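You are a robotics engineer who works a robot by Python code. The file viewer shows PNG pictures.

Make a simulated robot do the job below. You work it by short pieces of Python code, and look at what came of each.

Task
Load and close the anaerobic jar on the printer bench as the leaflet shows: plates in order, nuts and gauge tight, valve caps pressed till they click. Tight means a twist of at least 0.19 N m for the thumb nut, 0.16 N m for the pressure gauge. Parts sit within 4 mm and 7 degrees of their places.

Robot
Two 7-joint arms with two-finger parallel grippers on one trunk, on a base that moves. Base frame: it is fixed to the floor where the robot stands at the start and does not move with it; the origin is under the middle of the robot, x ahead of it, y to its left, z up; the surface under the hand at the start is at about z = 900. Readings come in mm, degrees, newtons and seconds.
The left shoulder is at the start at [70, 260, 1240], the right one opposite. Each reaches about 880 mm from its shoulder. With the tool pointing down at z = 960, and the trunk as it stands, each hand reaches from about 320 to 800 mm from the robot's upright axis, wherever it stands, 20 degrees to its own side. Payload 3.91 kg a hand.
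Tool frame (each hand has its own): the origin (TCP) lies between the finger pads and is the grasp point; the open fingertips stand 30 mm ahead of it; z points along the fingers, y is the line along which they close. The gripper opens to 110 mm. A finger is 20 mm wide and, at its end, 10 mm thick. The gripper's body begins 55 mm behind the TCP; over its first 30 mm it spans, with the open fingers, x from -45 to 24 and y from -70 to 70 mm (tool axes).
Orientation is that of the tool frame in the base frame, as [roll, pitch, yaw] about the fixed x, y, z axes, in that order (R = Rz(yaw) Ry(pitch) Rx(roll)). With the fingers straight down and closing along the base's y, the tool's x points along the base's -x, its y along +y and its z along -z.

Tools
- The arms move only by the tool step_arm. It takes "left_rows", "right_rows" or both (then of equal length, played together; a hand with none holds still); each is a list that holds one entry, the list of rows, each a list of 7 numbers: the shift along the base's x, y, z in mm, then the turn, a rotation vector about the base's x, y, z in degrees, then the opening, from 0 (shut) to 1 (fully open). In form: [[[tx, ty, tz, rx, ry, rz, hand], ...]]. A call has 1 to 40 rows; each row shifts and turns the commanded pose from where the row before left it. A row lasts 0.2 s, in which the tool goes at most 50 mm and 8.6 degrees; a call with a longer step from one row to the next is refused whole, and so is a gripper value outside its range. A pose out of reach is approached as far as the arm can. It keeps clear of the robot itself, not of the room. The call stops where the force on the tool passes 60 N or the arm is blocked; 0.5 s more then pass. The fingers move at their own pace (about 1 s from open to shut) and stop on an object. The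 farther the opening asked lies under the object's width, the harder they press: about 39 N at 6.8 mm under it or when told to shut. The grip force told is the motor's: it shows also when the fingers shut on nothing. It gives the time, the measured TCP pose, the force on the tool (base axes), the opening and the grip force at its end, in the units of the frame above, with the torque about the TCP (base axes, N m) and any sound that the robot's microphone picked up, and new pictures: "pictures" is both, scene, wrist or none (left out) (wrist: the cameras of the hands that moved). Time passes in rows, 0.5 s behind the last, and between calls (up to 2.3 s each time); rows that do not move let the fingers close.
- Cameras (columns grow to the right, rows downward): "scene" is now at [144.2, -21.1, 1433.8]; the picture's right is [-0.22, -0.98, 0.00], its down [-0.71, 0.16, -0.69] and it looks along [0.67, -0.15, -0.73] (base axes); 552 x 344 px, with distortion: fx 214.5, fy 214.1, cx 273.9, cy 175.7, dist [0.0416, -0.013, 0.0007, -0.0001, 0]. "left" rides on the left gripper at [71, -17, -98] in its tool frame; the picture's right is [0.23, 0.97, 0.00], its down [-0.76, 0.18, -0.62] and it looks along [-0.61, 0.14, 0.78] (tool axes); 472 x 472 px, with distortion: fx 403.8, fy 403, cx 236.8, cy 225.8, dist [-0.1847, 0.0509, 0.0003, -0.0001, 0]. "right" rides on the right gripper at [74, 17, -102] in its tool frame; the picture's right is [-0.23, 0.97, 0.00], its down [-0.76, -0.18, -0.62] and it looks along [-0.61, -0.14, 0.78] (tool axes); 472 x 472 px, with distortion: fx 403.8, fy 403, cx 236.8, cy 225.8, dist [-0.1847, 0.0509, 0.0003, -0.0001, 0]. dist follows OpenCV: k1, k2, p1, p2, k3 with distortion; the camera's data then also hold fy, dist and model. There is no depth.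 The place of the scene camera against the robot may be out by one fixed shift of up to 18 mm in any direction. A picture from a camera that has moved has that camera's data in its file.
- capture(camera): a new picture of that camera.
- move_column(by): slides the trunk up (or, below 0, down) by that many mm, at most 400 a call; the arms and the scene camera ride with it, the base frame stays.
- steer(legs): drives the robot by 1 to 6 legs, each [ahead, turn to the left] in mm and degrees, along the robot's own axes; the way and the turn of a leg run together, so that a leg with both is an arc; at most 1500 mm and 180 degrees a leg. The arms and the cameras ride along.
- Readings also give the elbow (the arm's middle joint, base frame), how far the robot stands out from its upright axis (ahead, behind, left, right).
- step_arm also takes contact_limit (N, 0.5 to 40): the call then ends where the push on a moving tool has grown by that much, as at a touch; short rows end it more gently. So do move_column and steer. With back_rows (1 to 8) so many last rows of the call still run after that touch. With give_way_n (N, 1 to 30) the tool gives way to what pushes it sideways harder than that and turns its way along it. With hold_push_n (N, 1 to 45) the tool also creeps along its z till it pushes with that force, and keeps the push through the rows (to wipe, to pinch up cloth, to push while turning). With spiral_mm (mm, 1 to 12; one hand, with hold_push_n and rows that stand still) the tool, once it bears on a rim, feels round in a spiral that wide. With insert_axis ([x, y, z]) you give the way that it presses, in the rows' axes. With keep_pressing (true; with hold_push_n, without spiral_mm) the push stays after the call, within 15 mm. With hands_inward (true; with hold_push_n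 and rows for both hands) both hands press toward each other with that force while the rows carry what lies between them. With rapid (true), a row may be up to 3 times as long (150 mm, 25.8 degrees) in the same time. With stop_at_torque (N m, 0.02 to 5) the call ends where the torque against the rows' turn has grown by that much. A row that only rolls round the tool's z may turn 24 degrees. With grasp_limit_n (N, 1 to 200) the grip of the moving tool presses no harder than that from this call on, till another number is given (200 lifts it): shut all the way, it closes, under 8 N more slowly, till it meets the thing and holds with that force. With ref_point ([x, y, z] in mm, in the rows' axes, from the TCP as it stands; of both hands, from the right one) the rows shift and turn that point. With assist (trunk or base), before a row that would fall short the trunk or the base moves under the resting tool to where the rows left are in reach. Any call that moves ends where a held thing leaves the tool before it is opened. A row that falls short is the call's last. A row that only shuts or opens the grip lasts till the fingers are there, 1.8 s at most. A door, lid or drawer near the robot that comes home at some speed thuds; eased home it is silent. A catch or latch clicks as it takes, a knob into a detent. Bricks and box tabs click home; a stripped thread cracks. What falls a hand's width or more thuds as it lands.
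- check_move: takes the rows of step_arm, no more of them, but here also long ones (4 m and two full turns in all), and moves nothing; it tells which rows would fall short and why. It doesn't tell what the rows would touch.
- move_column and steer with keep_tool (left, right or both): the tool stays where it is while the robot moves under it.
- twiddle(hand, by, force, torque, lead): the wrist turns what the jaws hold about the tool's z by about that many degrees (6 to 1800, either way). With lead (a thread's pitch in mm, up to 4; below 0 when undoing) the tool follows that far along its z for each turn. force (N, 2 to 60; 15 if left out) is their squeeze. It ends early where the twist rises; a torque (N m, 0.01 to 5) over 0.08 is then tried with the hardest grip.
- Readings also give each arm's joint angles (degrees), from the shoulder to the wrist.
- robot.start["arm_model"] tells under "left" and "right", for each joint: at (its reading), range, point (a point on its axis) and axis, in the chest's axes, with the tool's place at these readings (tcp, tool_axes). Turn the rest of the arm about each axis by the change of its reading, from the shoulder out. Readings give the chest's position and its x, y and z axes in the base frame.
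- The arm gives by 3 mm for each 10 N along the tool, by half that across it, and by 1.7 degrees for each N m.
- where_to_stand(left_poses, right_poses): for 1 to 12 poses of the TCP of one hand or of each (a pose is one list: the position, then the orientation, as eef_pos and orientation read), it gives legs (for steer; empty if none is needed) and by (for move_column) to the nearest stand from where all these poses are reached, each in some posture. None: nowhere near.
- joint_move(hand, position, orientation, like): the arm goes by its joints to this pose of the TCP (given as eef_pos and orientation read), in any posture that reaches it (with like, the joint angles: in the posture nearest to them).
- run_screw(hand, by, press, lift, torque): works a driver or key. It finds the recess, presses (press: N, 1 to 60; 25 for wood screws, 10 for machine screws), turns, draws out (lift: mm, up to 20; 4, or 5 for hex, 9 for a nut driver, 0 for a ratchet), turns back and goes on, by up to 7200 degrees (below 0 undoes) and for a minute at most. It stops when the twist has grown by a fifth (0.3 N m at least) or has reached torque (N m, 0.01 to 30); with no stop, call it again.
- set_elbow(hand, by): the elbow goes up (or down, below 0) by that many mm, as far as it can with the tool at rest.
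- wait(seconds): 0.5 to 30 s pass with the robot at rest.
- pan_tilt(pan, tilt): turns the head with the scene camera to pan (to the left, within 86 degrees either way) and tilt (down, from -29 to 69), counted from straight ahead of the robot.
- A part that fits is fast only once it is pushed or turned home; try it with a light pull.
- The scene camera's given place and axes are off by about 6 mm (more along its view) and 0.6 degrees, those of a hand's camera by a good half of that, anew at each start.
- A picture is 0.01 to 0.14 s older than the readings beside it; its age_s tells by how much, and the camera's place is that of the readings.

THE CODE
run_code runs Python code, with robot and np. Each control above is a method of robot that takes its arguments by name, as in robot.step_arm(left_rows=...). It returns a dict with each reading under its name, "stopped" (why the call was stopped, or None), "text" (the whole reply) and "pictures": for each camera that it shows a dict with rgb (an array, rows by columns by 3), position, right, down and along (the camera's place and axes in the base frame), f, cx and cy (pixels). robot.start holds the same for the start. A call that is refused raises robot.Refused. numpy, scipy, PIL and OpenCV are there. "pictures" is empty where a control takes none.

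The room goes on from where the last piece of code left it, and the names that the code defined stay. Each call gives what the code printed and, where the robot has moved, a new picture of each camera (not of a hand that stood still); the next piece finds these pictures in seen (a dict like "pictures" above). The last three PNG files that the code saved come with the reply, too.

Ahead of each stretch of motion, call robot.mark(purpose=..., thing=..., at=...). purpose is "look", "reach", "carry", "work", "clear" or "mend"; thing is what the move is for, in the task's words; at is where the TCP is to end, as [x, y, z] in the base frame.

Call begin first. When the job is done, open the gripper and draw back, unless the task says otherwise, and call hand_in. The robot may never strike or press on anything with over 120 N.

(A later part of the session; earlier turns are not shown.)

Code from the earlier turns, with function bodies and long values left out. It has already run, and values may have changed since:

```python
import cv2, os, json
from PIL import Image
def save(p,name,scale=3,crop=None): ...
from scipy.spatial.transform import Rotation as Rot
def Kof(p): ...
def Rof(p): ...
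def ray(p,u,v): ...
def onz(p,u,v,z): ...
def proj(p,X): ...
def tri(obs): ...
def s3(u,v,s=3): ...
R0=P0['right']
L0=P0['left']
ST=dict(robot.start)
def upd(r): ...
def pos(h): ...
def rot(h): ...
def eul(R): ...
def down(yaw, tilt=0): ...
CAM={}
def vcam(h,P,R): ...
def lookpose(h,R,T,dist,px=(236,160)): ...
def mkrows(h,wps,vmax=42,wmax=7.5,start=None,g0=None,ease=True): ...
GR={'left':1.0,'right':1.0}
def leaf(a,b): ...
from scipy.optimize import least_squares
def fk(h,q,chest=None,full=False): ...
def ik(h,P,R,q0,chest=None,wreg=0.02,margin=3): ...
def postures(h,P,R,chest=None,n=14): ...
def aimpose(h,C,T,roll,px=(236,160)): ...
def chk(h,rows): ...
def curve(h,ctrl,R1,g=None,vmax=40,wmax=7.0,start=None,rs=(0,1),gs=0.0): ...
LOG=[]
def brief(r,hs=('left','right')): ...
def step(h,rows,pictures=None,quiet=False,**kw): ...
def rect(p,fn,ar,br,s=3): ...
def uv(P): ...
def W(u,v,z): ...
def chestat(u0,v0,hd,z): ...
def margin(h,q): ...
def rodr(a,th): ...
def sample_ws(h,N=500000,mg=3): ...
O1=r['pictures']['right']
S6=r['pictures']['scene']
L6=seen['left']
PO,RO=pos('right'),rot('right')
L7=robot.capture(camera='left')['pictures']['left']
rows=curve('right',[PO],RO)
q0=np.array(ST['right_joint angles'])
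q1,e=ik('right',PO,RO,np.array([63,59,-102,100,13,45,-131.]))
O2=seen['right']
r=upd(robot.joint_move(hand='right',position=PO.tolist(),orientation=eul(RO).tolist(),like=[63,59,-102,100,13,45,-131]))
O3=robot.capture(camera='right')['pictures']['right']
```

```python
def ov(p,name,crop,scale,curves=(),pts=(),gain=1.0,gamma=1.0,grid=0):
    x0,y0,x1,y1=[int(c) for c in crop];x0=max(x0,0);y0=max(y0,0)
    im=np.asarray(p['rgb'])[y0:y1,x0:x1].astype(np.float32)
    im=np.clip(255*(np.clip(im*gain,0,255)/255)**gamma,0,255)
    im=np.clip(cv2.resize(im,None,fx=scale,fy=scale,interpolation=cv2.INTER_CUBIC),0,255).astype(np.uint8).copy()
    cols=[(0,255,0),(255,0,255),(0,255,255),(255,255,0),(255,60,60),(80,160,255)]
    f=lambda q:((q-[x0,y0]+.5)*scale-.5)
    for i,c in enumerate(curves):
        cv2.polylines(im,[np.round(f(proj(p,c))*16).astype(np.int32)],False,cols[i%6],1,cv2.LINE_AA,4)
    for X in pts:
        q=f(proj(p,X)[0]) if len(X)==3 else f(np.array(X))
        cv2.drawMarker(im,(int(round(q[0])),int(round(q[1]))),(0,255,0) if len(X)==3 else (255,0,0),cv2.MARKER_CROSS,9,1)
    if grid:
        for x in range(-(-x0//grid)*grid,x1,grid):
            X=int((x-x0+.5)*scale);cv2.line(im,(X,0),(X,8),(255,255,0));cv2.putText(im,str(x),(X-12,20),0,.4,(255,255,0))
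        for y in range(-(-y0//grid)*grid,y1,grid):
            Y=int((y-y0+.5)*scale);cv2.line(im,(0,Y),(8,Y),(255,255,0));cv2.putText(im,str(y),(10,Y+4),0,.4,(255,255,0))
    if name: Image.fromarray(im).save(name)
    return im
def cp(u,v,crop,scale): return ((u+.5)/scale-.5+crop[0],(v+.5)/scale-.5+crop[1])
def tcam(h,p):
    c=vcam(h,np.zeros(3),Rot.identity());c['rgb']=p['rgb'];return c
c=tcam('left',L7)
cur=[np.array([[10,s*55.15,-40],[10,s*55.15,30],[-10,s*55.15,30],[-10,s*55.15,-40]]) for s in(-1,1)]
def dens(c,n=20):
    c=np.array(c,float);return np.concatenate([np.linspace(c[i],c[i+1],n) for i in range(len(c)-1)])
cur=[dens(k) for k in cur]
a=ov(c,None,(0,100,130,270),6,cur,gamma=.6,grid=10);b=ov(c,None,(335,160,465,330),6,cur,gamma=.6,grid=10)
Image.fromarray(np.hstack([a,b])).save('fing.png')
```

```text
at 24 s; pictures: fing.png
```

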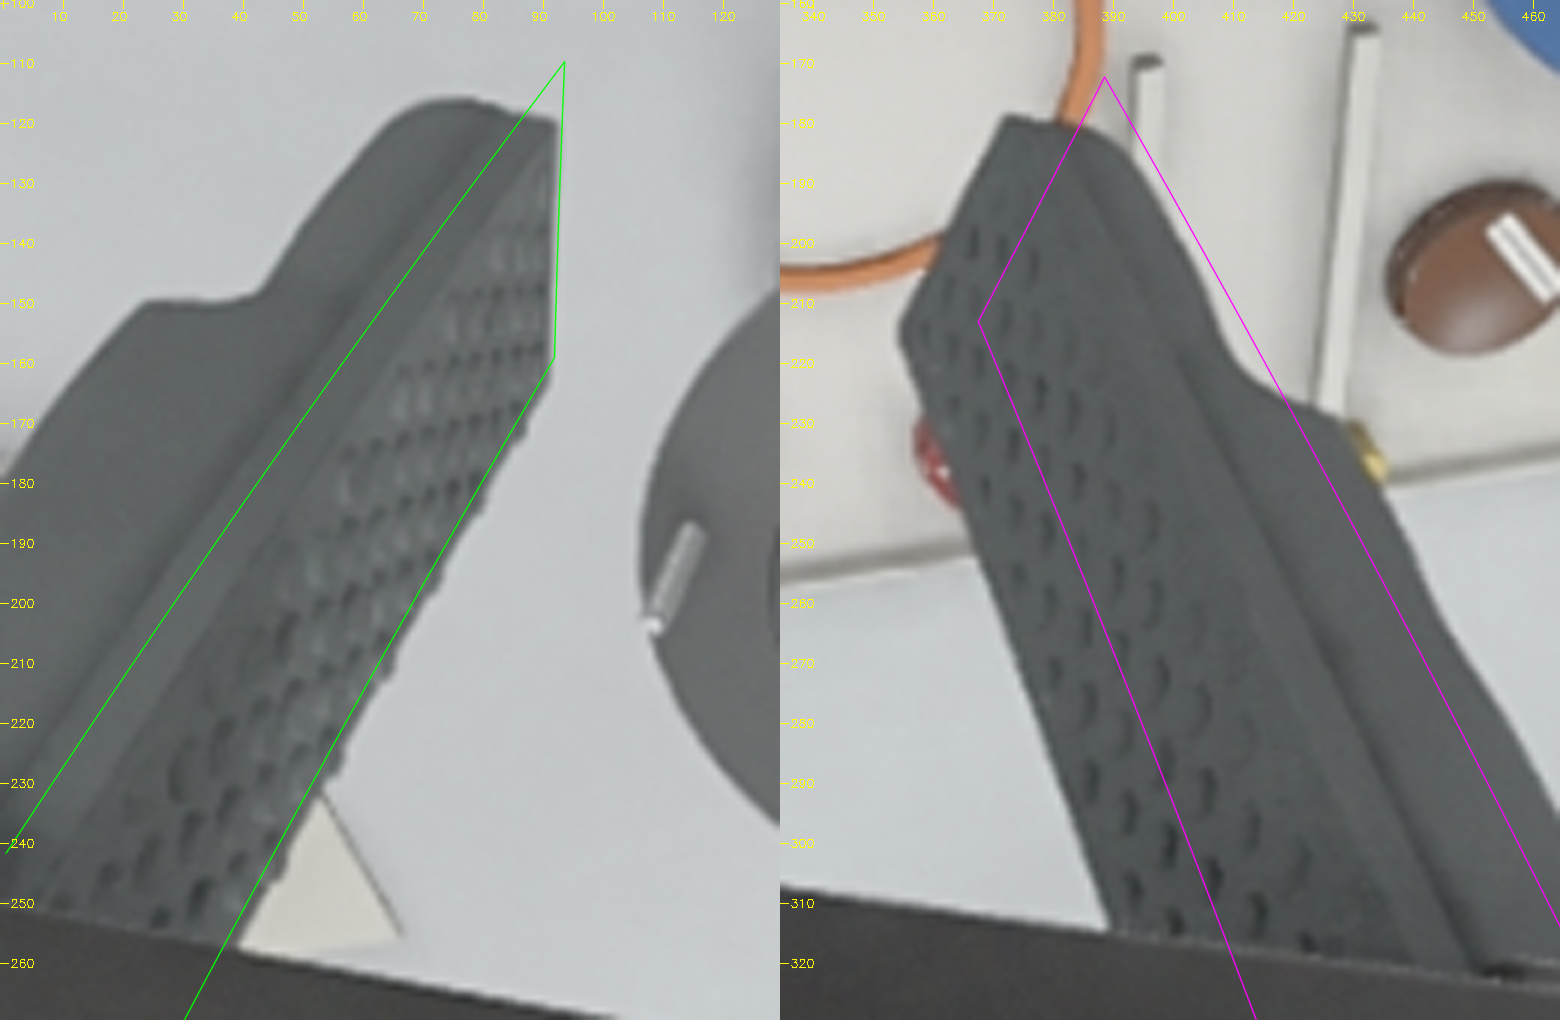

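```python
def rel(h,p,r):
    R=Rot.from_euler('xyz',r[h+'_orientation'],degrees=True).as_matrix()
    return R.T@(p['position']-np.array(r[h+'_eef_pos'])),np.degrees(Rot.from_matrix((Rof(p)@R).T@CAM[h][1]).as_rotvec())
np.set_printoptions(precision=2)
for l in LOG: print('right',*rel('right',l['pictures']['right'],l))
print('right',*rel('right',O3,ST))
cpt=robot.capture(camera='left');print(cpt.keys());print(cpt['text']);L8=cpt['pictures']['left']
print(L7['position'],L8['position'],*rel('left',L8,ST))
print(L6['position'])
print(np.abs(np.asarray(L7['rgb']).astype(int)-np.asarray(L8['rgb'])).mean())
g=lambda p:cv2.cvtColor(np.asarray(p['rgb']),cv2.COLOR_RGB2GRAY).astype(np.float32)
print(cv2.phaseCorrelate(g(L7)[20:260,100:350],g(L8)[20:260,100:350]), cv2.phaseCorrelate(g(O1)[20:290,100:350],g(O3)[20:290,100:350]),O1['position'],O3['position'])
```

```text
right [  72.95   18.68 -100.7 ] [-0.02 -0.05  0.01]
right [  72.4    17.7  -100.72] [ 0.09 -0.06  0.2 ]
right [  73.67   19.08 -101.86] [ 0.12 -0.1   0.08]
right [  73.77   16.97 -101.55] [-0.01 -0.03  0.05]
dict_keys(['stopped', 'text', 'taken', 'pictures'])
taken
[ 313.5 -146.  1442.5] [ 313.5 -147.7 1442. ] [ 71.07 -17.35 -97.68] [-0.18 -0.09 -0.07]
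[ 275.1    9.5 1443.5]
2.12942880398353
((-0.11033593893931481, -0.14491574346686775), 0.9728854744593303) ((-0.43772380734573346, 0.42772441807269956), 0.9685265125415943) [ 236.3 -586.9 1200.9] [ 238.4 -585.  1200.4]
at 24 s; pictures: none, as the robot has not moved
```

```python
from scipy.ndimage import map_coordinates, gaussian_filter
def circ(c,r,a0=0,a1=360,n=None):
    n=n or int(abs(a1-a0)/3)+1;a=np.radians(np.linspace(a0,a1,n));return np.array(c,float)+np.c_[r*np.cos(a),r*np.sin(a),0*a]
print('key foot',tri([(L7,*s3(598,556)),(O3,*cp(1002,757,(80,60),5))]))
print('key top',tri([(L7,*s3(590,617)),(R0,*s3(444,777))]))
st=[tri([(L7,*s3(*a)),(O3,*cp(*b,(80,60),5))]) for a,b in [((672,535),(498,113)),((590,795),(1165,122)),((326,611),(878,355))]]
print(st)
Jc=np.mean([s[0] for s in st],0);print(Jc,[np.linalg.norm(s[0]-Jc) for s in st])
x,y=Jc[:2]
cur=[circ([x,y,1038],89),circ([x,y,1040],57),circ([x,y,912],85),circ([x,y,912],60),circ([519,-147,908],54),circ([670,-152,908],63)]
a=ov(L7,None,(90,40,400,280),4,cur,gamma=.8);b=ov(O3,None,(70,60,380,300),4,cur,gamma=.8)
Image.fromarray(a).save('a.png');Image.fromarray(b).save('b.png')
```

```text
key foot (array([ 573.78, -363.97,  918.85]), [1.38, 1.38])
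key top (array([ 587.91, -374.45,  949.81]), [0.89, 0.89])
[(array([ 503.06, -272.19, 1070.73]), [2.19, 2.19]), (array([ 596.83, -370.09, 1071.89]), [0.51, 0.51]), (array([ 465.42, -404.08, 1070.8 ]), [1.09, 1.09])]
[ 521.77 -348.79 1071.14] [np.float64(78.84870143177774), np.float64(78.03141854864953), np.float64(78.94846158558504)]
at 24 s; pictures: a.png, b.png
```

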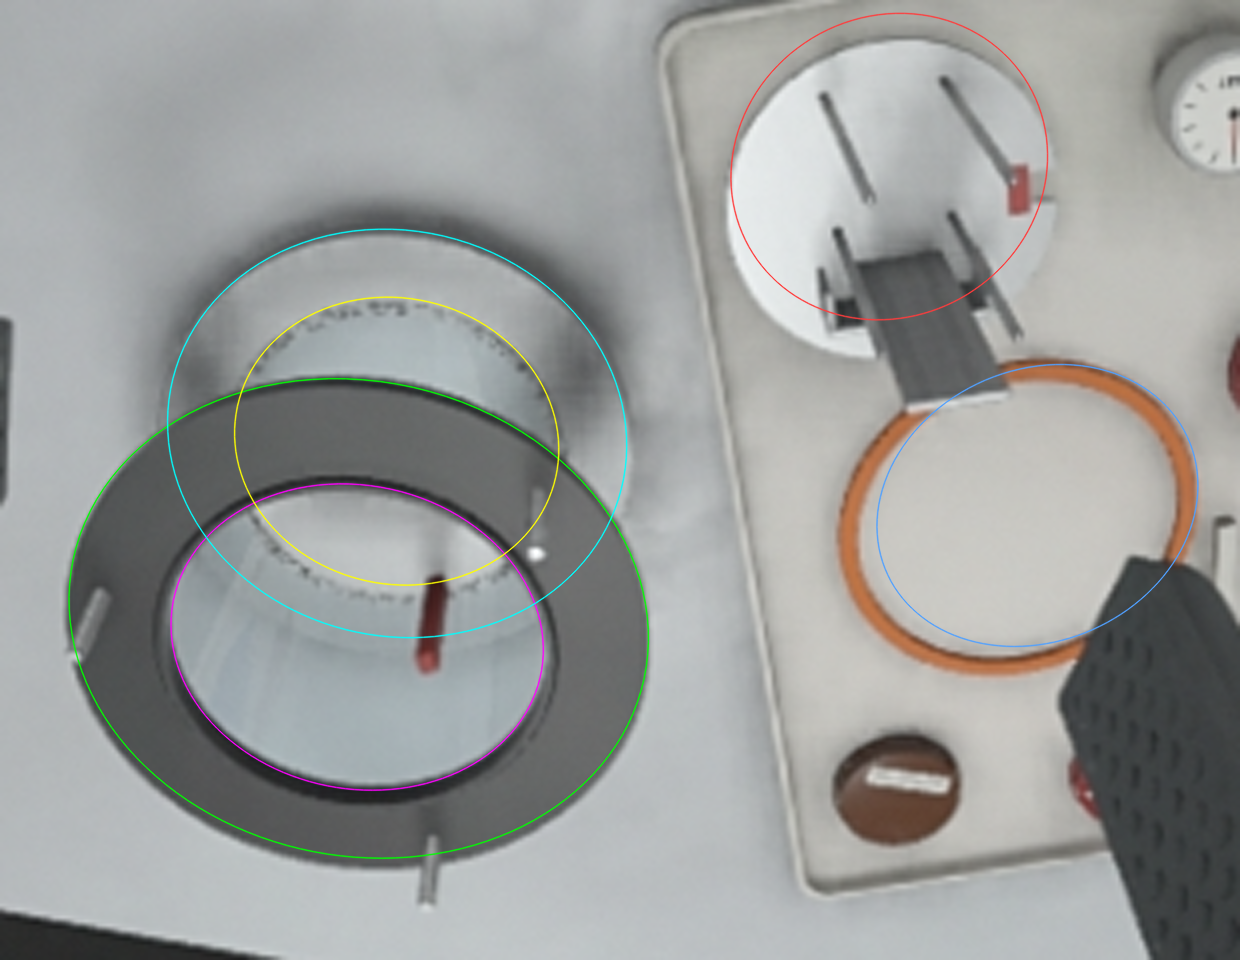

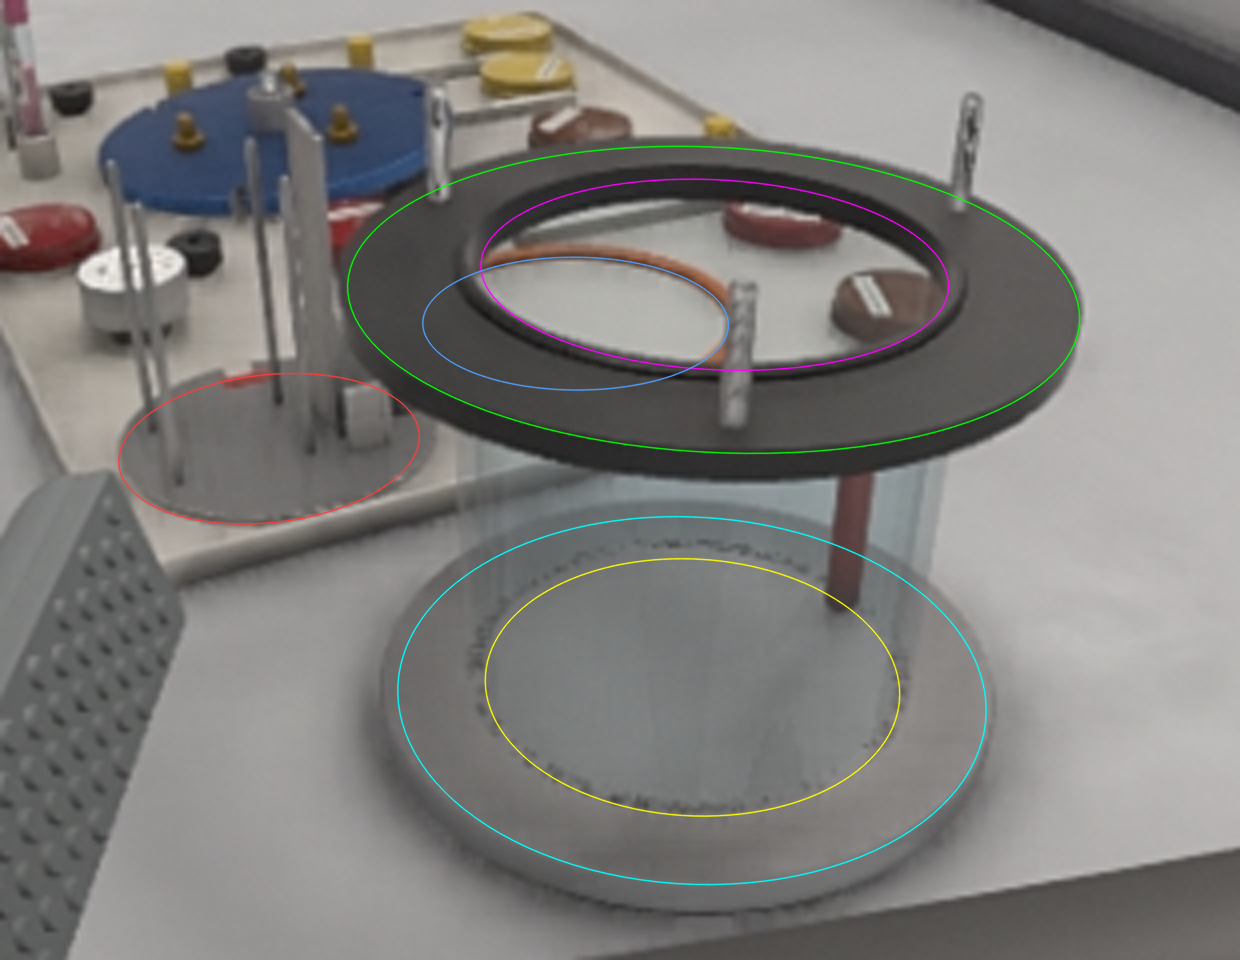

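```python
VIEWS={}
CMD={h:(pos(h),rot(h)) for h in('left','right')}
CMD['left']=(np.array([376.5,-183.3,1343.8]),down(-43.3))
def step(h,rows,pictures='both',quiet=False,**kw):
    a={h+'_rows':[rows]}
    if pictures: a['pictures']=pictures
    r=upd(robot.step_arm(**a,**kw));GR[h]=rows[-1][6];LOG.append(r)
    p,R=CMD[h]
    for w in rows: p=p+np.array(w[:3]);R=Rot.from_rotvec(np.radians(w[3:6]))*R
    CMD[h]=(p,R)
    if not quiet:
        brief(r,(h,));print('  cmd',p,'meas-cmd',pos(h)-p,'rot',np.degrees((rot(h)*R.inv()).as_rotvec()))
    return r
def keep(name,h='left',p=None):
    if p is None: p=robot.capture(camera=h)['pictures'][h]
    p=dict(p);p['h']=h;p['eef']=(pos(h),rot(h));p['gap']=ST[h+'_finger_gap'];p['cmd']=CMD[h];VIEWS[name]=p;return p
rows=curve('left',[(465,-170,1205)],down(14),g=70/110,start=CMD['left'])
t=chk('left',rows);print(t)
robot.mark(purpose='reach',thing='plate rack',at=[545,-156,1030])
if 'every row' in t:
    r=step('left',rows);L9=keep('L9',p=r['pictures']['left']);save(L9,'l9.png',3)
```

```text
every row is in reach
t=26.8 stopped=None
 left: pos [464.1, -168.7, 1203.6] ori [-179.9, -0.1, -166.0] F [-0.1, -0.8, 0.1] T [-0.03, 0.03, -0.02] gap 70.1 gf 0.1 q [117.3, 23.5, -103.0, 139.9, -69.6, 14.7, -96.6]
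 chest [96.3, -37.6, 1380.9] base [95.4, -36.1, -43.1]
  >> left joints allow a turn about the tool's z of: [70.0, -270.0]
  cmd [ 465. -170. 1205.] meas-cmd [-0.9  1.3 -1.4] rot [-0.12  0.07  0.  ]
at 27 s; pictures: scene, left, l9.png
```

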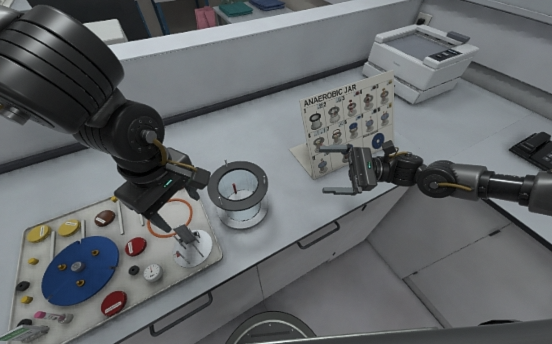

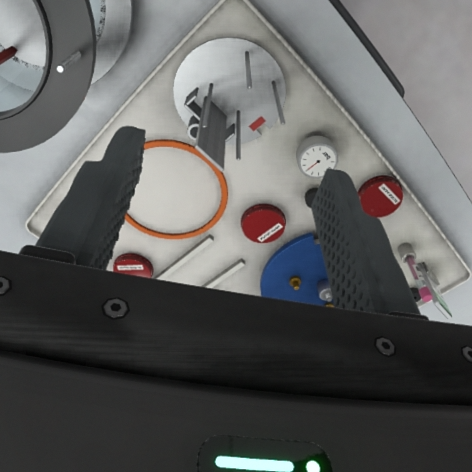

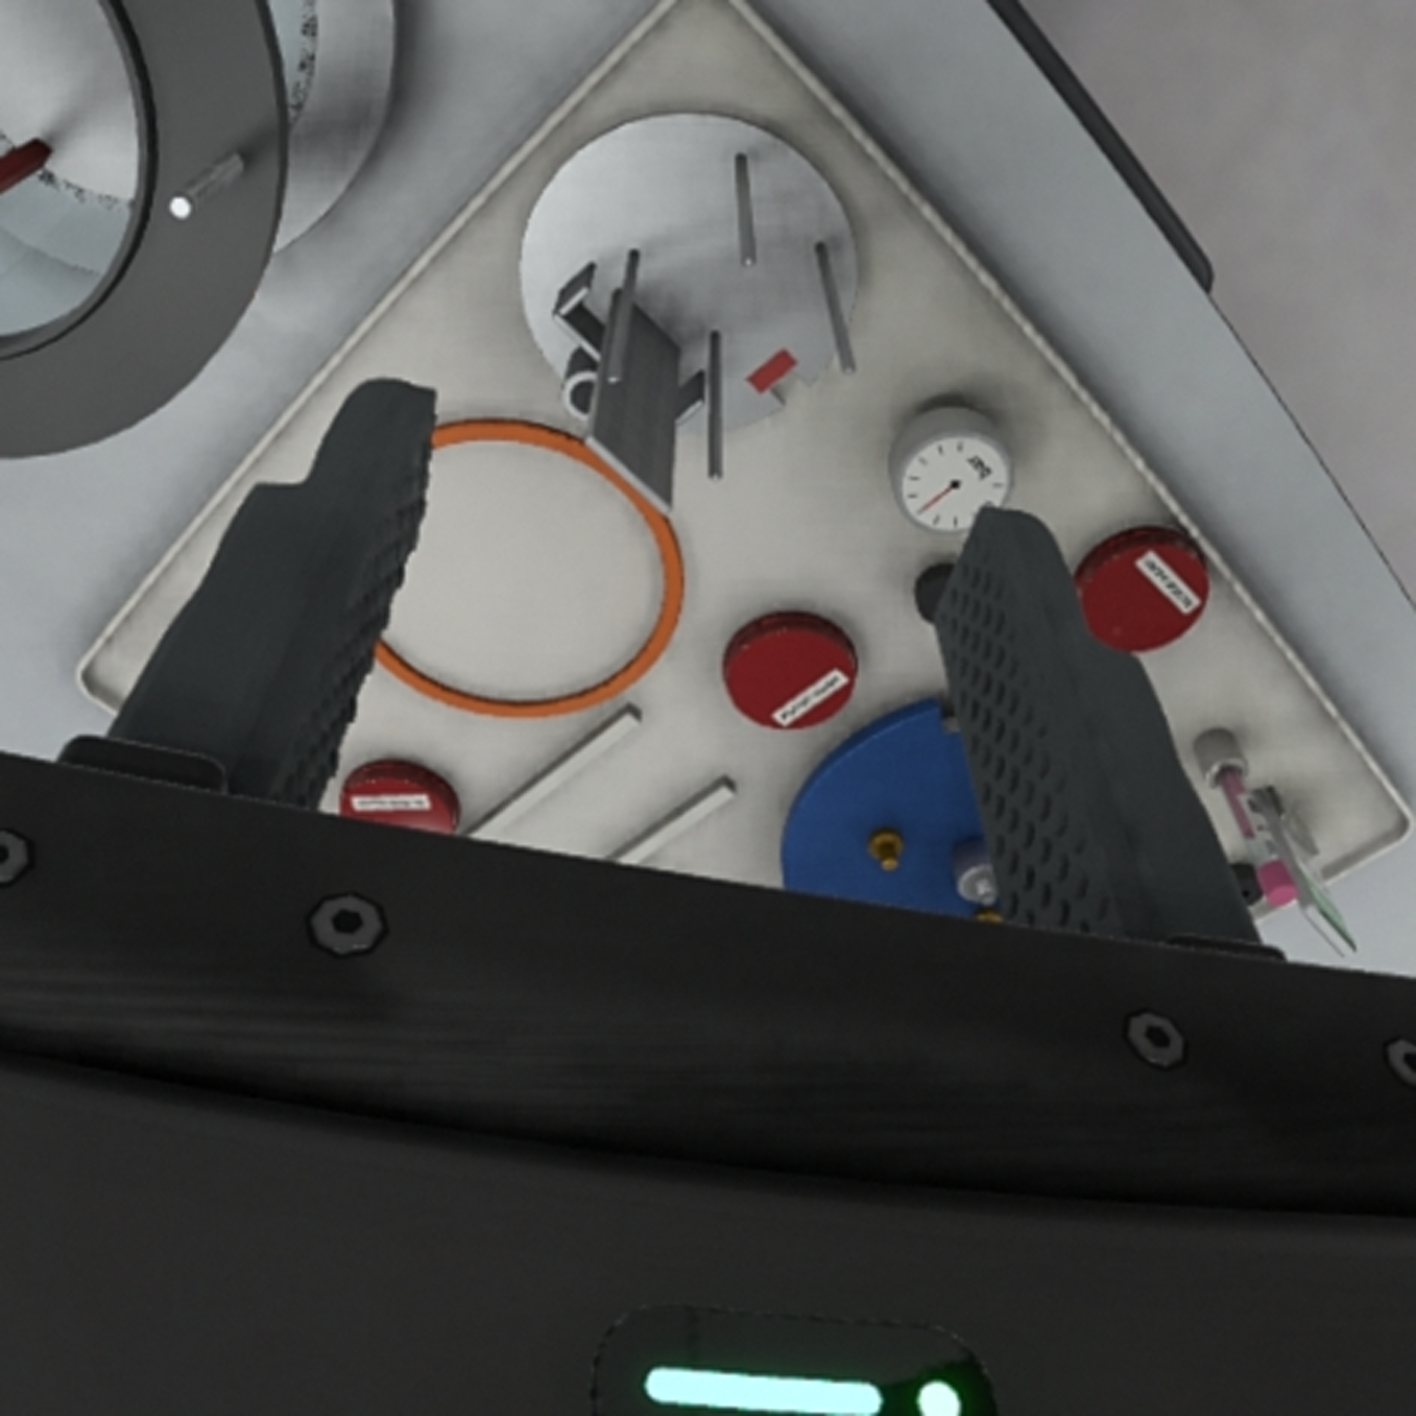

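```python
rows=curve('left',[(535,-158,1140),(545,-156,1080)],down(71),g=30/110,start=CMD['left'])
t=chk('left',rows);print(t)
if 'every row' in t:
    r=step('left',rows);L10=keep('L10',p=r['pictures']['left']);save(L10,'l10.png',3)
    O4=keep('O4','right');save(O4,'o4.png',5,(60,0,300,220))
```

```text
every row is in reach
t=29.3 stopped=None
 left: pos [544.4, -155.5, 1079.8] ori [-180.0, -0.2, -108.6] F [0.3, 0.1, -0.4] T [0.01, 0.04, -0.01] gap 30.1 gf 0.0 q [101.6, 32.3, -115.8, 128.5, -68.4, -4.2, -62.3]
 chest [95.8, -36.6, 1379.5] base [95.4, -36.1, -43.1]
  >> left joints allow a turn about the tool's z of: [110.0, -230.0]
  cmd [ 545. -156. 1080.] meas-cmd [-0.6  0.5 -0.2] rot [-0.19  0.06  0.4 ]
at 29 s; pictures: scene, left, l10.png, o4.png
```

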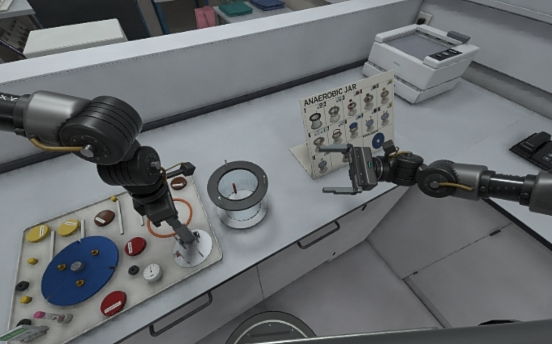

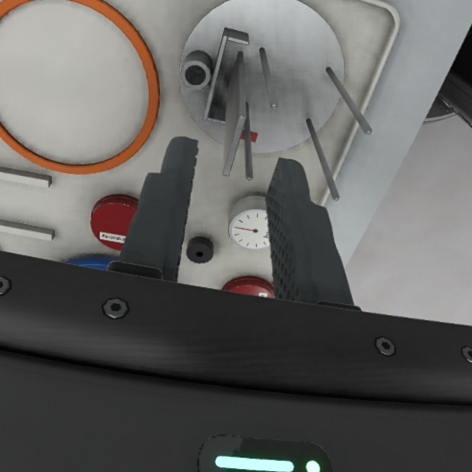

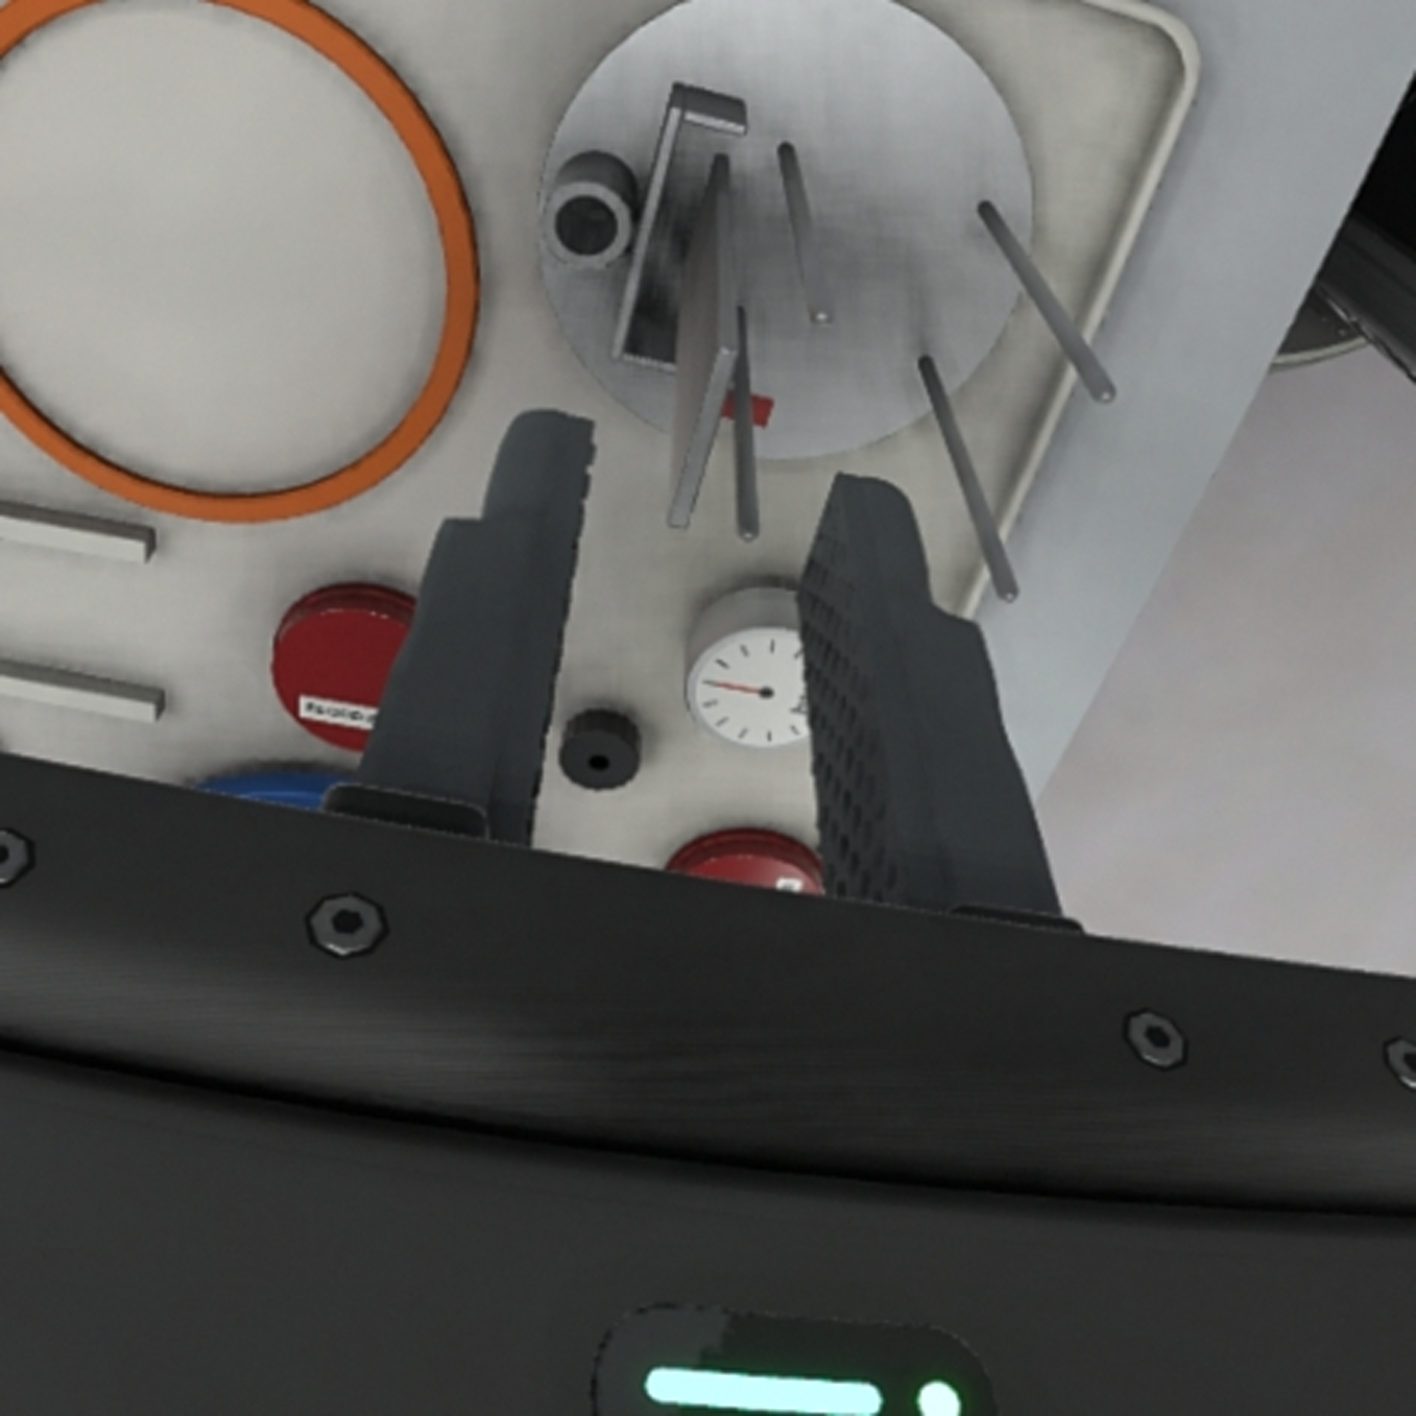

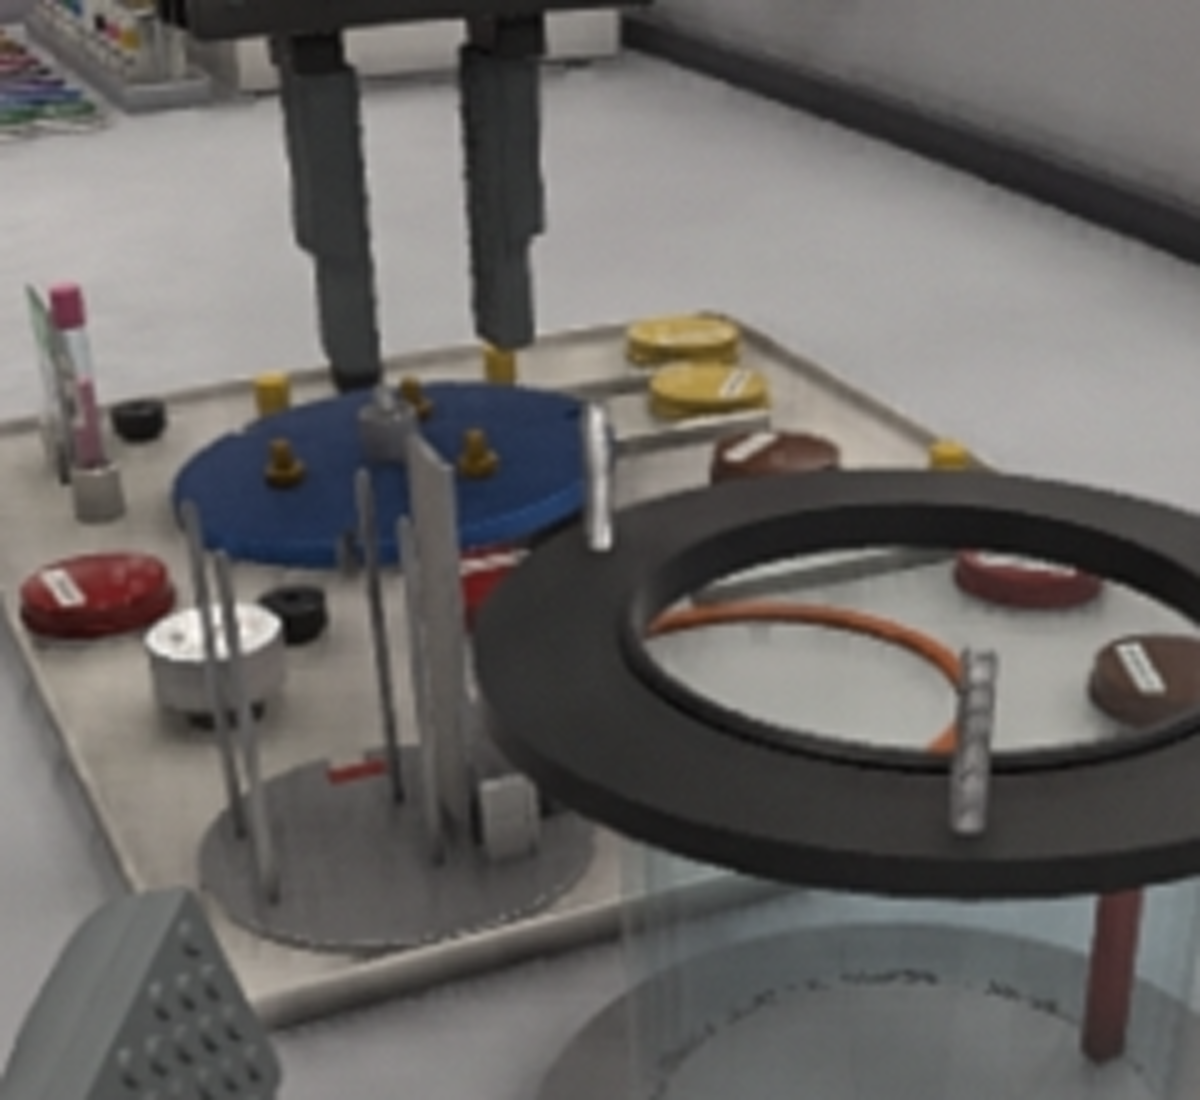

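```python
def mkrot(sgn):
    rt=np.array([.2268*sgn,.9739,0]);al=np.array([-.606,.1411*sgn,.7828]);rt/=np.linalg.norm(rt);al-=rt*(al@rt);al/=np.linalg.norm(al)
    return np.array([rt,np.cross(al,rt),al])
NOM={'left':(np.array([71.2,-17.2,-98.3]),mkrot(1)),'right':(np.array([73.7,17.4,-101.6]),mkrot(-1))}
def toolpose(p):
    """best guess of the TCP pose for a picture: mean of the camera's and the hand's readings"""
    t,M=NOM[p['h']];R=Rot.from_matrix(Rof(p).T@M)
    if 'eef' in p:
        R=Rot.from_rotvec(.5*(p['eef'][1]*R.inv()).as_rotvec())*R
        return .5*(np.array(p['position'])-R.apply(t)+p['eef'][0]),R
    return np.array(p['position'])-R.apply(t),R
def reg(name,p,h,P=None,o=None):
    p=dict(p);p['h']=h
    if P is not None:p['eef']=(np.array(P,float),Rot.from_euler('xyz',o,degrees=True))
    VIEWS[name]=p
reg('L0',L0,'left',[305.6,87.5,1203.1],[180,0,180]);reg('L6',L6,'left',[348.2,9.8,1344.7],[180,-.2,166.7]);reg('L7',L7,'left',[376.5,-183.3,1343.6],[180,-.1,136.65])
reg('R0',R0,'right',[335.2,-194.8,1234.3],[180,.1,180]);reg('O3',O3,'right',[315.9,-517.8,1126.1],[87.1,-74.9,135.3]);reg('O2',O2,'right',[83.2,-623.1,1126.2],[86.8,-74.8,105.3])
for n in('L9','L10','O4'):
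    p=VIEWS[n];print(n,p['eef'][1].inv().apply(p['position']-p['eef'][0]),toolpose(p)[0],p['cmd'][0])
OBS=[]
def add(view,crop,sc,sig=.4,**pts):
    for k,(u,v) in pts.items(): OBS.append((view,k,*cp(u,v,crop,sc),sig))
add('L10',(0,0),3,t4=(821,316),t2=(1106,396),t1=(1010,596),t3=(749,535),bm=(728,350),bp=(677,525),gauge=(766,692),nut=(598,762))
add('L10',(0,0),3,.7,f4=(785,150),f2=(985,208),f1=(925,363),f3=(741,313))
add('L9',(0,0),3,t2=(749,262),t1=(850,368),t3=(715,475),t4=(613,378),bm=(590,437),bp=(669,511),gauge=(955,484),sL=(180,207))
add('L9',(0,0),3,.7,f2=(741,158),f1=(821,246),f3=(715,335),f4=(634,254))
add('L7',(255,35),8,t2=(422,440),t1=(708,402),t3=(716,711),t4=(441,750),bm=(497,857),bp=(697,826))
add('L7',(255,35),8,.6,f2=(326,232),f1=(567,200),f3=(582,469),f4=(354,501))
add('L7',(0,0),3,gauge=(1195,205),nut=(1285,260),sL=(672,535),sF=(590,795),sN=(326,611))
add('L6',(60,50),4,.5,f2=(256,225),t2=(181,350),f1=(364,260),f3=(332,372),f4=(229,342),t4=(155,482),bm=(157,541),bp=(246,559),gauge=(587,402),nut=(685,503))
add('L0',(0,0),3,gauge=(286,646),nut=(373,730))
add('O4',(60,0),5,.5,t1=(189,503),t2=(220,553),t3=(363,470),t4=(404,517),f1=(238,834),f2=(272,900),f3=(397,799),f4=(437,860),bp=(414,437),bm=(450,470),sL=(597,408),sN=(978,653))
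add('O4',(80,60),5,.5,sF=(1165,120))
add('R0',(0,0),3,.6,f1=(997,416),t1=(1060,558),f2=(898,404),f3=(968,519),t3=(1018,671),f4=(874,508),bm=(918,714),bp=(1000,718),sL=(591,790))
FING=[(110.3,1,-1,92.3,119.7),(110.3,1,1,372.3,178.6),(110.3,-1,-1,91.5,163),(110.3,-1,1,354,215),(70.1,1,-1,*s3(435,390)),(70.1,1,1,*s3(986,507)),(70.1,-1,1,*s3(935,617)),(30.1,1,-1,*s3(594,421)),(30.1,1,1,*s3(841,472)),(30.1,-1,1,*s3(799,592))]
def pj(p,c):
    x=c[...,0]/c[...,2];y=c[...,1]/c[...,2];r2=x*x+y*y;k=p['dist'];f=1+k[0]*r2+k[1]*r2*r2
    return np.stack([p['f']*(x*f+2*k[2]*x*y+k[3]*(r2+2*x*x))+p['cx'],p['fy']*(y*f+k[2]*(r2+2*y*y)+2*k[3]*x*y)+p['cy']],-1)
def proj(p,X):
    X=np.atleast_2d(np.array(X,float));return pj(p,(X-np.array(p['position']))@Rof(p).T)
def mount(h,d): return NOM[h][0]+d[:3],NOM[h][1]@Rot.from_rotvec(np.radians(d[3:6])).as_matrix().T
def bundle(usefing=True,verbose=True):
    vs=sorted({o[0] for o in OBS});ks=sorted({o[1] for o in OBS if sum(q[1]==o[1] for q in OBS)>1})
    ob=[o for o in OBS if o[1] in ks];tp={v:toolpose(VIEWS[v]) for v in vs}
    X0=np.array([tri([(VIEWS[o[0]],o[2],o[3]) for o in ob if o[1]==k])[0] for k in ks])
    nv=len(vs);byv={v:(np.array([ks.index(o[1]) for o in ob if o[0]==v]),np.array([o[2:5] for o in ob if o[0]==v])) for v in vs}
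    def unpack(x): return {'left':x[:6],'right':x[6:12]},x[12:15],x[15:15+6*nv].reshape(nv,6),X0+x[15+6*nv:].reshape(-1,3)
    def f(x):
        m,fg,dv,X=unpack(x);res=[];mt={h:mount(h,m[h]) for h in m}
        for i,v in enumerate(vs):
            p=VIEWS[v];t,M=mt[p['h']];P,R=tp[v];Rm=(Rot.from_rotvec(np.radians(dv[i,3:]))*R).as_matrix();idx,o=byv[v]
            if len(idx)==0: continue
            c=((X[idx]-P-dv[i,:3])@Rm-t)@M.T;res.append(((pj(p,c)-o[:,:2])/o[:,2:3]).ravel())
        t,M=mt['left'];F=np.array(FING);Xf=np.c_[F[:,1]*(9+fg[0]),F[:,2]*(F[:,0]/2+fg[1]),0*F[:,0]+30+fg[2]]
        res.append(((pj(L0,(Xf-t)@M.T)-F[:,3:5])/(1.0 if usefing else 1000)).ravel())
        res+=[x[:12]/np.array([3,3,3,.35,.35,.35]*2),fg/[2,1,.7],(dv/[.6,.6,.6,.07,.07,.07]).ravel()]
        return np.concatenate(res)
    s=least_squares(f,np.zeros(15+6*nv+3*len(ks)),loss='soft_l1',f_scale=2)
    m,fg,dv,X=unpack(s.x);sd=np.sqrt(np.diag(np.linalg.inv(s.jac.T@s.jac)))
    if verbose:
        print('mount',m,'\n sd',sd[:12],'fing',fg,'rms',np.sqrt(np.mean(s.fun[:2*len(ob)]**2)),'fres',s.fun[2*len(ob):2*len(ob)+2*len(FING)])
        for v,d in zip(vs,dv): print(' ',v,d)
    return m,dict(zip(vs,dv)),dict(zip(ks,X))
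m0,_,_=bundle(False)
MNT,DV,LM=bundle()
for k,v in LM.items(): print(k,v)
```

```text
L9 [  71.03  -17.34 -100.35] [ 464.19 -168.7  1204.63] [ 465. -170. 1205.]
L10 [ 72.08 -16.97 -99.05] [ 544.15 -155.83 1080.21] [ 545. -156. 1080.]
O4 [  73.68   17.14 -101.52] [ 315.73 -517.67 1126.04] [ 315.9 -517.8 1126.1]
mount {'left': array([ 7.32, -1.72, -7.06, -0.11,  0.01, -0.25]), 'right': array([ 2.38, -0.59, -1.42, -0.33, -0.47, -0.06])} 
 sd [0.91 0.93 1.49 0.11 0.11 0.15 1.72 1.39 1.81 0.15 0.2  0.19] fing [0. 0. 0.] rms 0.551489580158377 fres [0.   0.   0.   0.   0.   0.   0.   0.   0.01 0.   0.   0.   0.   0.   0.01 0.   0.   0.   0.   0.  ]
  L0 [-0.11 -0.49  0.04 -0.03  0.   -0.03]
  L10 [-0.36 -0.62 -0.64 -0.03  0.02 -0.01]
  L6 [ 0.21  0.05  0.27  0.01 -0.02  0.01]
  L7 [ 0.11  0.44  0.17  0.01 -0.02  0.06]
  L9 [ 0.69 -0.08  0.29 -0.01 -0.02 -0.01]
  O4 [-0.26  0.26 -0.23 -0.01  0.01  0.04]
  R0 [-0.21  0.4   0.04  0.06 -0.01 -0.  ]
mount {'left': array([ 7.73, -0.2 , -8.96,  0.01,  0.08, -0.18]), 'right': array([ 3.09, -0.29, -3.02, -0.32, -0.4 , -0.03])} 
 sd [0.56 0.33 0.94 0.09 0.09 0.11 1.68 1.3  1.54 0.14 0.19 0.17] fing [0.5  0.86 0.31] rms 0.5688957405554319 fres [ 0.1   0.05  0.83 -0.05 -0.58  0.14  0.93 -0.2   0.69  0.04 -0.71 -0.66  0.3   0.59  0.37  0.14 -0.63  0.27  0.05 -0.25]
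  L0 [-0.17 -0.47 -0.01 -0.03  0.01 -0.03]
  L10 [ 0.   -0.21 -0.76 -0.03  0.04 -0.01]
  L6 [ 0.2   0.01  0.28  0.02 -0.03  0.  ]
  L7 [-0.24  0.07  0.14 -0.01 -0.    0.04]
  L9 [ 0.69 -0.31  0.23 -0.01 -0.02 -0.01]
  O4 [-0.33  0.4  -0.11 -0.    0.    0.05]
  R0 [-0.09  0.54  0.13  0.06 -0.02  0.  ]
bm [ 539.55 -166.11 1020.66]
bp [ 550.03 -137.28 1020.51]
f1 [ 493.51 -111.51  908.23]
f2 [ 479.54 -149.5   907.85]
f3 [ 538.19 -128.55  908.91]
f4 [ 524.9  -166.28  908.27]
gauge [539.56 -31.44 933.8 ]
nut [591.47   3.31 917.95]
sF [ 598.95 -370.68 1070.2 ]
sL [ 503.35 -270.73 1069.65]
sN [ 463.78 -405.37 1070.59]
t1 [ 493.59 -111.37 1010.5 ]
t2 [ 479.79 -149.34 1010.49]
t3 [ 538.94 -128.29 1010.8 ]
t4 [ 525.08 -166.43 1011.02]
at 29 s; pictures: none, as the robot has not moved
```

```python
def bundle(sf=1e-4,verbose=True):
    vs=sorted({o[0] for o in OBS});ks=sorted({o[1] for o in OBS if sum(q[1]==o[1] for q in OBS)>1})
    ob=[o for o in OBS if o[1] in ks];tp={v:toolpose(VIEWS[v]) for v in vs}
    X0=np.array([tri([(VIEWS[o[0]],o[2],o[3]) for o in ob if o[1]==k])[0] for k in ks])
    nv=len(vs);byv={v:(np.array([ks.index(o[1]) for o in ob if o[0]==v],int),np.array([o[2:5] for o in ob if o[0]==v])) for v in vs}
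    def unpack(x): return {'left':np.r_[x[:6],x[15]],'right':np.r_[x[6:12],x[16]]},x[12:15],x[17:17+6*nv].reshape(nv,6),X0+x[17+6*nv:].reshape(-1,3)
    def f(x):
        m,fg,dv,X=unpack(x);res=[];mt={h:mount(h,m[h]) for h in m}
        cc=np.array([L0['cx'],L0['cy']])
        for i,v in enumerate(vs):
            p=VIEWS[v];t,M=mt[p['h']];P,R=tp[v];Rm=(Rot.from_rotvec(np.radians(dv[i,3:]))*R).as_matrix();idx,o=byv[v]
            if len(idx)==0: continue
            c=((X[idx]-P-dv[i,:3])@Rm-t)@M.T;res.append((((pj(p,c)-cc)*(1+m[p['h']][6]/100)+cc-o[:,:2])/o[:,2:3]).ravel())
        t,M=mt['left'];F=np.array(FING);Xf=np.c_[F[:,1]*(9+fg[0]),F[:,2]*(F[:,0]/2+fg[1]),0*F[:,0]+30+fg[2]]
        res.append((((pj(L0,(Xf-t)@M.T)-cc)*(1+m['left'][6]/100)+cc-F[:,3:5])/.7).ravel())
        res+=[x[:12]/np.array([6,3,6,.35,.35,.35]*2),fg/[2,1,.7],x[15:17]/sf,(dv/[.6,.6,.6,.07,.07,.07]).ravel()]
        return np.concatenate(res)
    s=least_squares(f,np.zeros(17+6*nv+3*len(ks)),loss='soft_l1',f_scale=2,x_scale='jac')
    m,fg,dv,X=unpack(s.x);sd=np.sqrt(np.diag(np.linalg.inv(s.jac.T@s.jac)))
    if verbose:
        print('cost',round(s.cost,1),'mount',m,'\n sd',sd[:12],sd[15:17],'fing',fg,'rms',np.sqrt(np.mean(s.fun[:2*len(ob)]**2)))
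        for v,d in zip(vs,dv): print(' ',v,d)
    return m,dict(zip(vs,dv)),dict(zip(ks,X))
a_=bundle(1e-3);b_=bundle(2.)
for k in a_[2]: print(k,a_[2][k],b_[2][k])
```

```text
cost 33.4 mount {'left': array([ 8.19, -0.27, -9.87,  0.  ,  0.07, -0.2 , -0.  ]), 'right': array([ 4.17, -0.27, -4.2 , -0.34, -0.43, -0.01, -0.  ])} 
 sd [0.47 0.31 0.87 0.08 0.09 0.1  1.8  1.29 1.61 0.14 0.2  0.17] [0. 0.] fing [0.55 1.07 0.14] rms 0.5705566248988794
  L0 [-0.2  -0.4  -0.05 -0.02  0.01 -0.03]
  L10 [-0.04 -0.02 -0.77 -0.03  0.04 -0.01]
  L6 [ 0.17  0.03  0.26  0.02 -0.02  0.  ]
  L7 [-0.31 -0.11  0.19 -0.02  0.    0.03]
  L9 [ 0.71 -0.29  0.24 -0.01 -0.02 -0.01]
  O4 [-0.22  0.36 -0.09 -0.   -0.    0.04]
  R0 [-0.02  0.43  0.12  0.05 -0.03 -0.  ]
cost 30.7 mount {'left': array([ 7.41, -0.27, -8.1 , -0.07, -0.05, -0.23, -0.87]), 'right': array([ 3.69, -0.24, -3.56, -0.33, -0.45, -0.01, -0.47])} 
 sd [0.58 0.3  1.17 0.09 0.1  0.1  2.88 1.39 3.79 0.14 0.21 0.18] [0.38 0.95] fing [0.53 0.98 0.26] rms 0.5480794746716556
  L0 [-0.3  -0.04 -0.21  0.    0.03 -0.01]
  L10 [-0.12  0.04 -0.32 -0.01  0.03 -0.  ]
  L6 [ 0.17  0.19  0.14  0.04 -0.02  0.01]
  L7 [-0.3  -0.42 -0.16 -0.06  0.01  0.01]
  L9 [ 0.75 -0.34  0.44 -0.01 -0.02 -0.01]
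  O4 [-0.11  0.28 -0.02 -0.   -0.01  0.03]
  R0 [ 0.02  0.27  0.14  0.04 -0.03 -0.01]
bm [ 539.43 -166.16 1021.16] [ 539.36 -166.13 1021.72]
bp [ 549.91 -137.27 1021.03] [ 549.83 -137.24 1021.57]
f1 [ 493.29 -111.48  908.61] [ 493.02 -111.29  908.95]
f2 [ 479.3  -149.53  908.22] [ 479.03 -149.45  908.52]
f3 [ 538.05 -128.54  909.26] [ 537.92 -128.38  909.62]
f4 [ 524.75 -166.33  908.61] [ 524.6  -166.28  908.95]
gauge [539.37 -31.36 934.39] [539.14 -30.96 935.03]
nut [591.33   3.41 918.54] [591.26   3.95 919.3 ]
sF [ 599.   -371.01 1070.72] [ 599.11 -371.61 1071.39]
sL [ 503.13 -270.91 1070.27] [ 503.09 -271.   1070.67]
sN [ 463.56 -405.67 1071.15] [ 463.24 -406.35 1071.71]
t1 [ 493.35 -111.34 1011.06] [ 493.22 -111.23 1011.49]
t2 [ 479.53 -149.38 1011.04] [ 479.45 -149.31 1011.4 ]
t3 [ 538.8  -128.26 1011.32] [ 538.72 -128.19 1011.8 ]
t4 [ 524.92 -166.48 1011.51] [ 524.86 -166.44 1012.02]
at 29 s; pictures: none, as the robot has not moved
```

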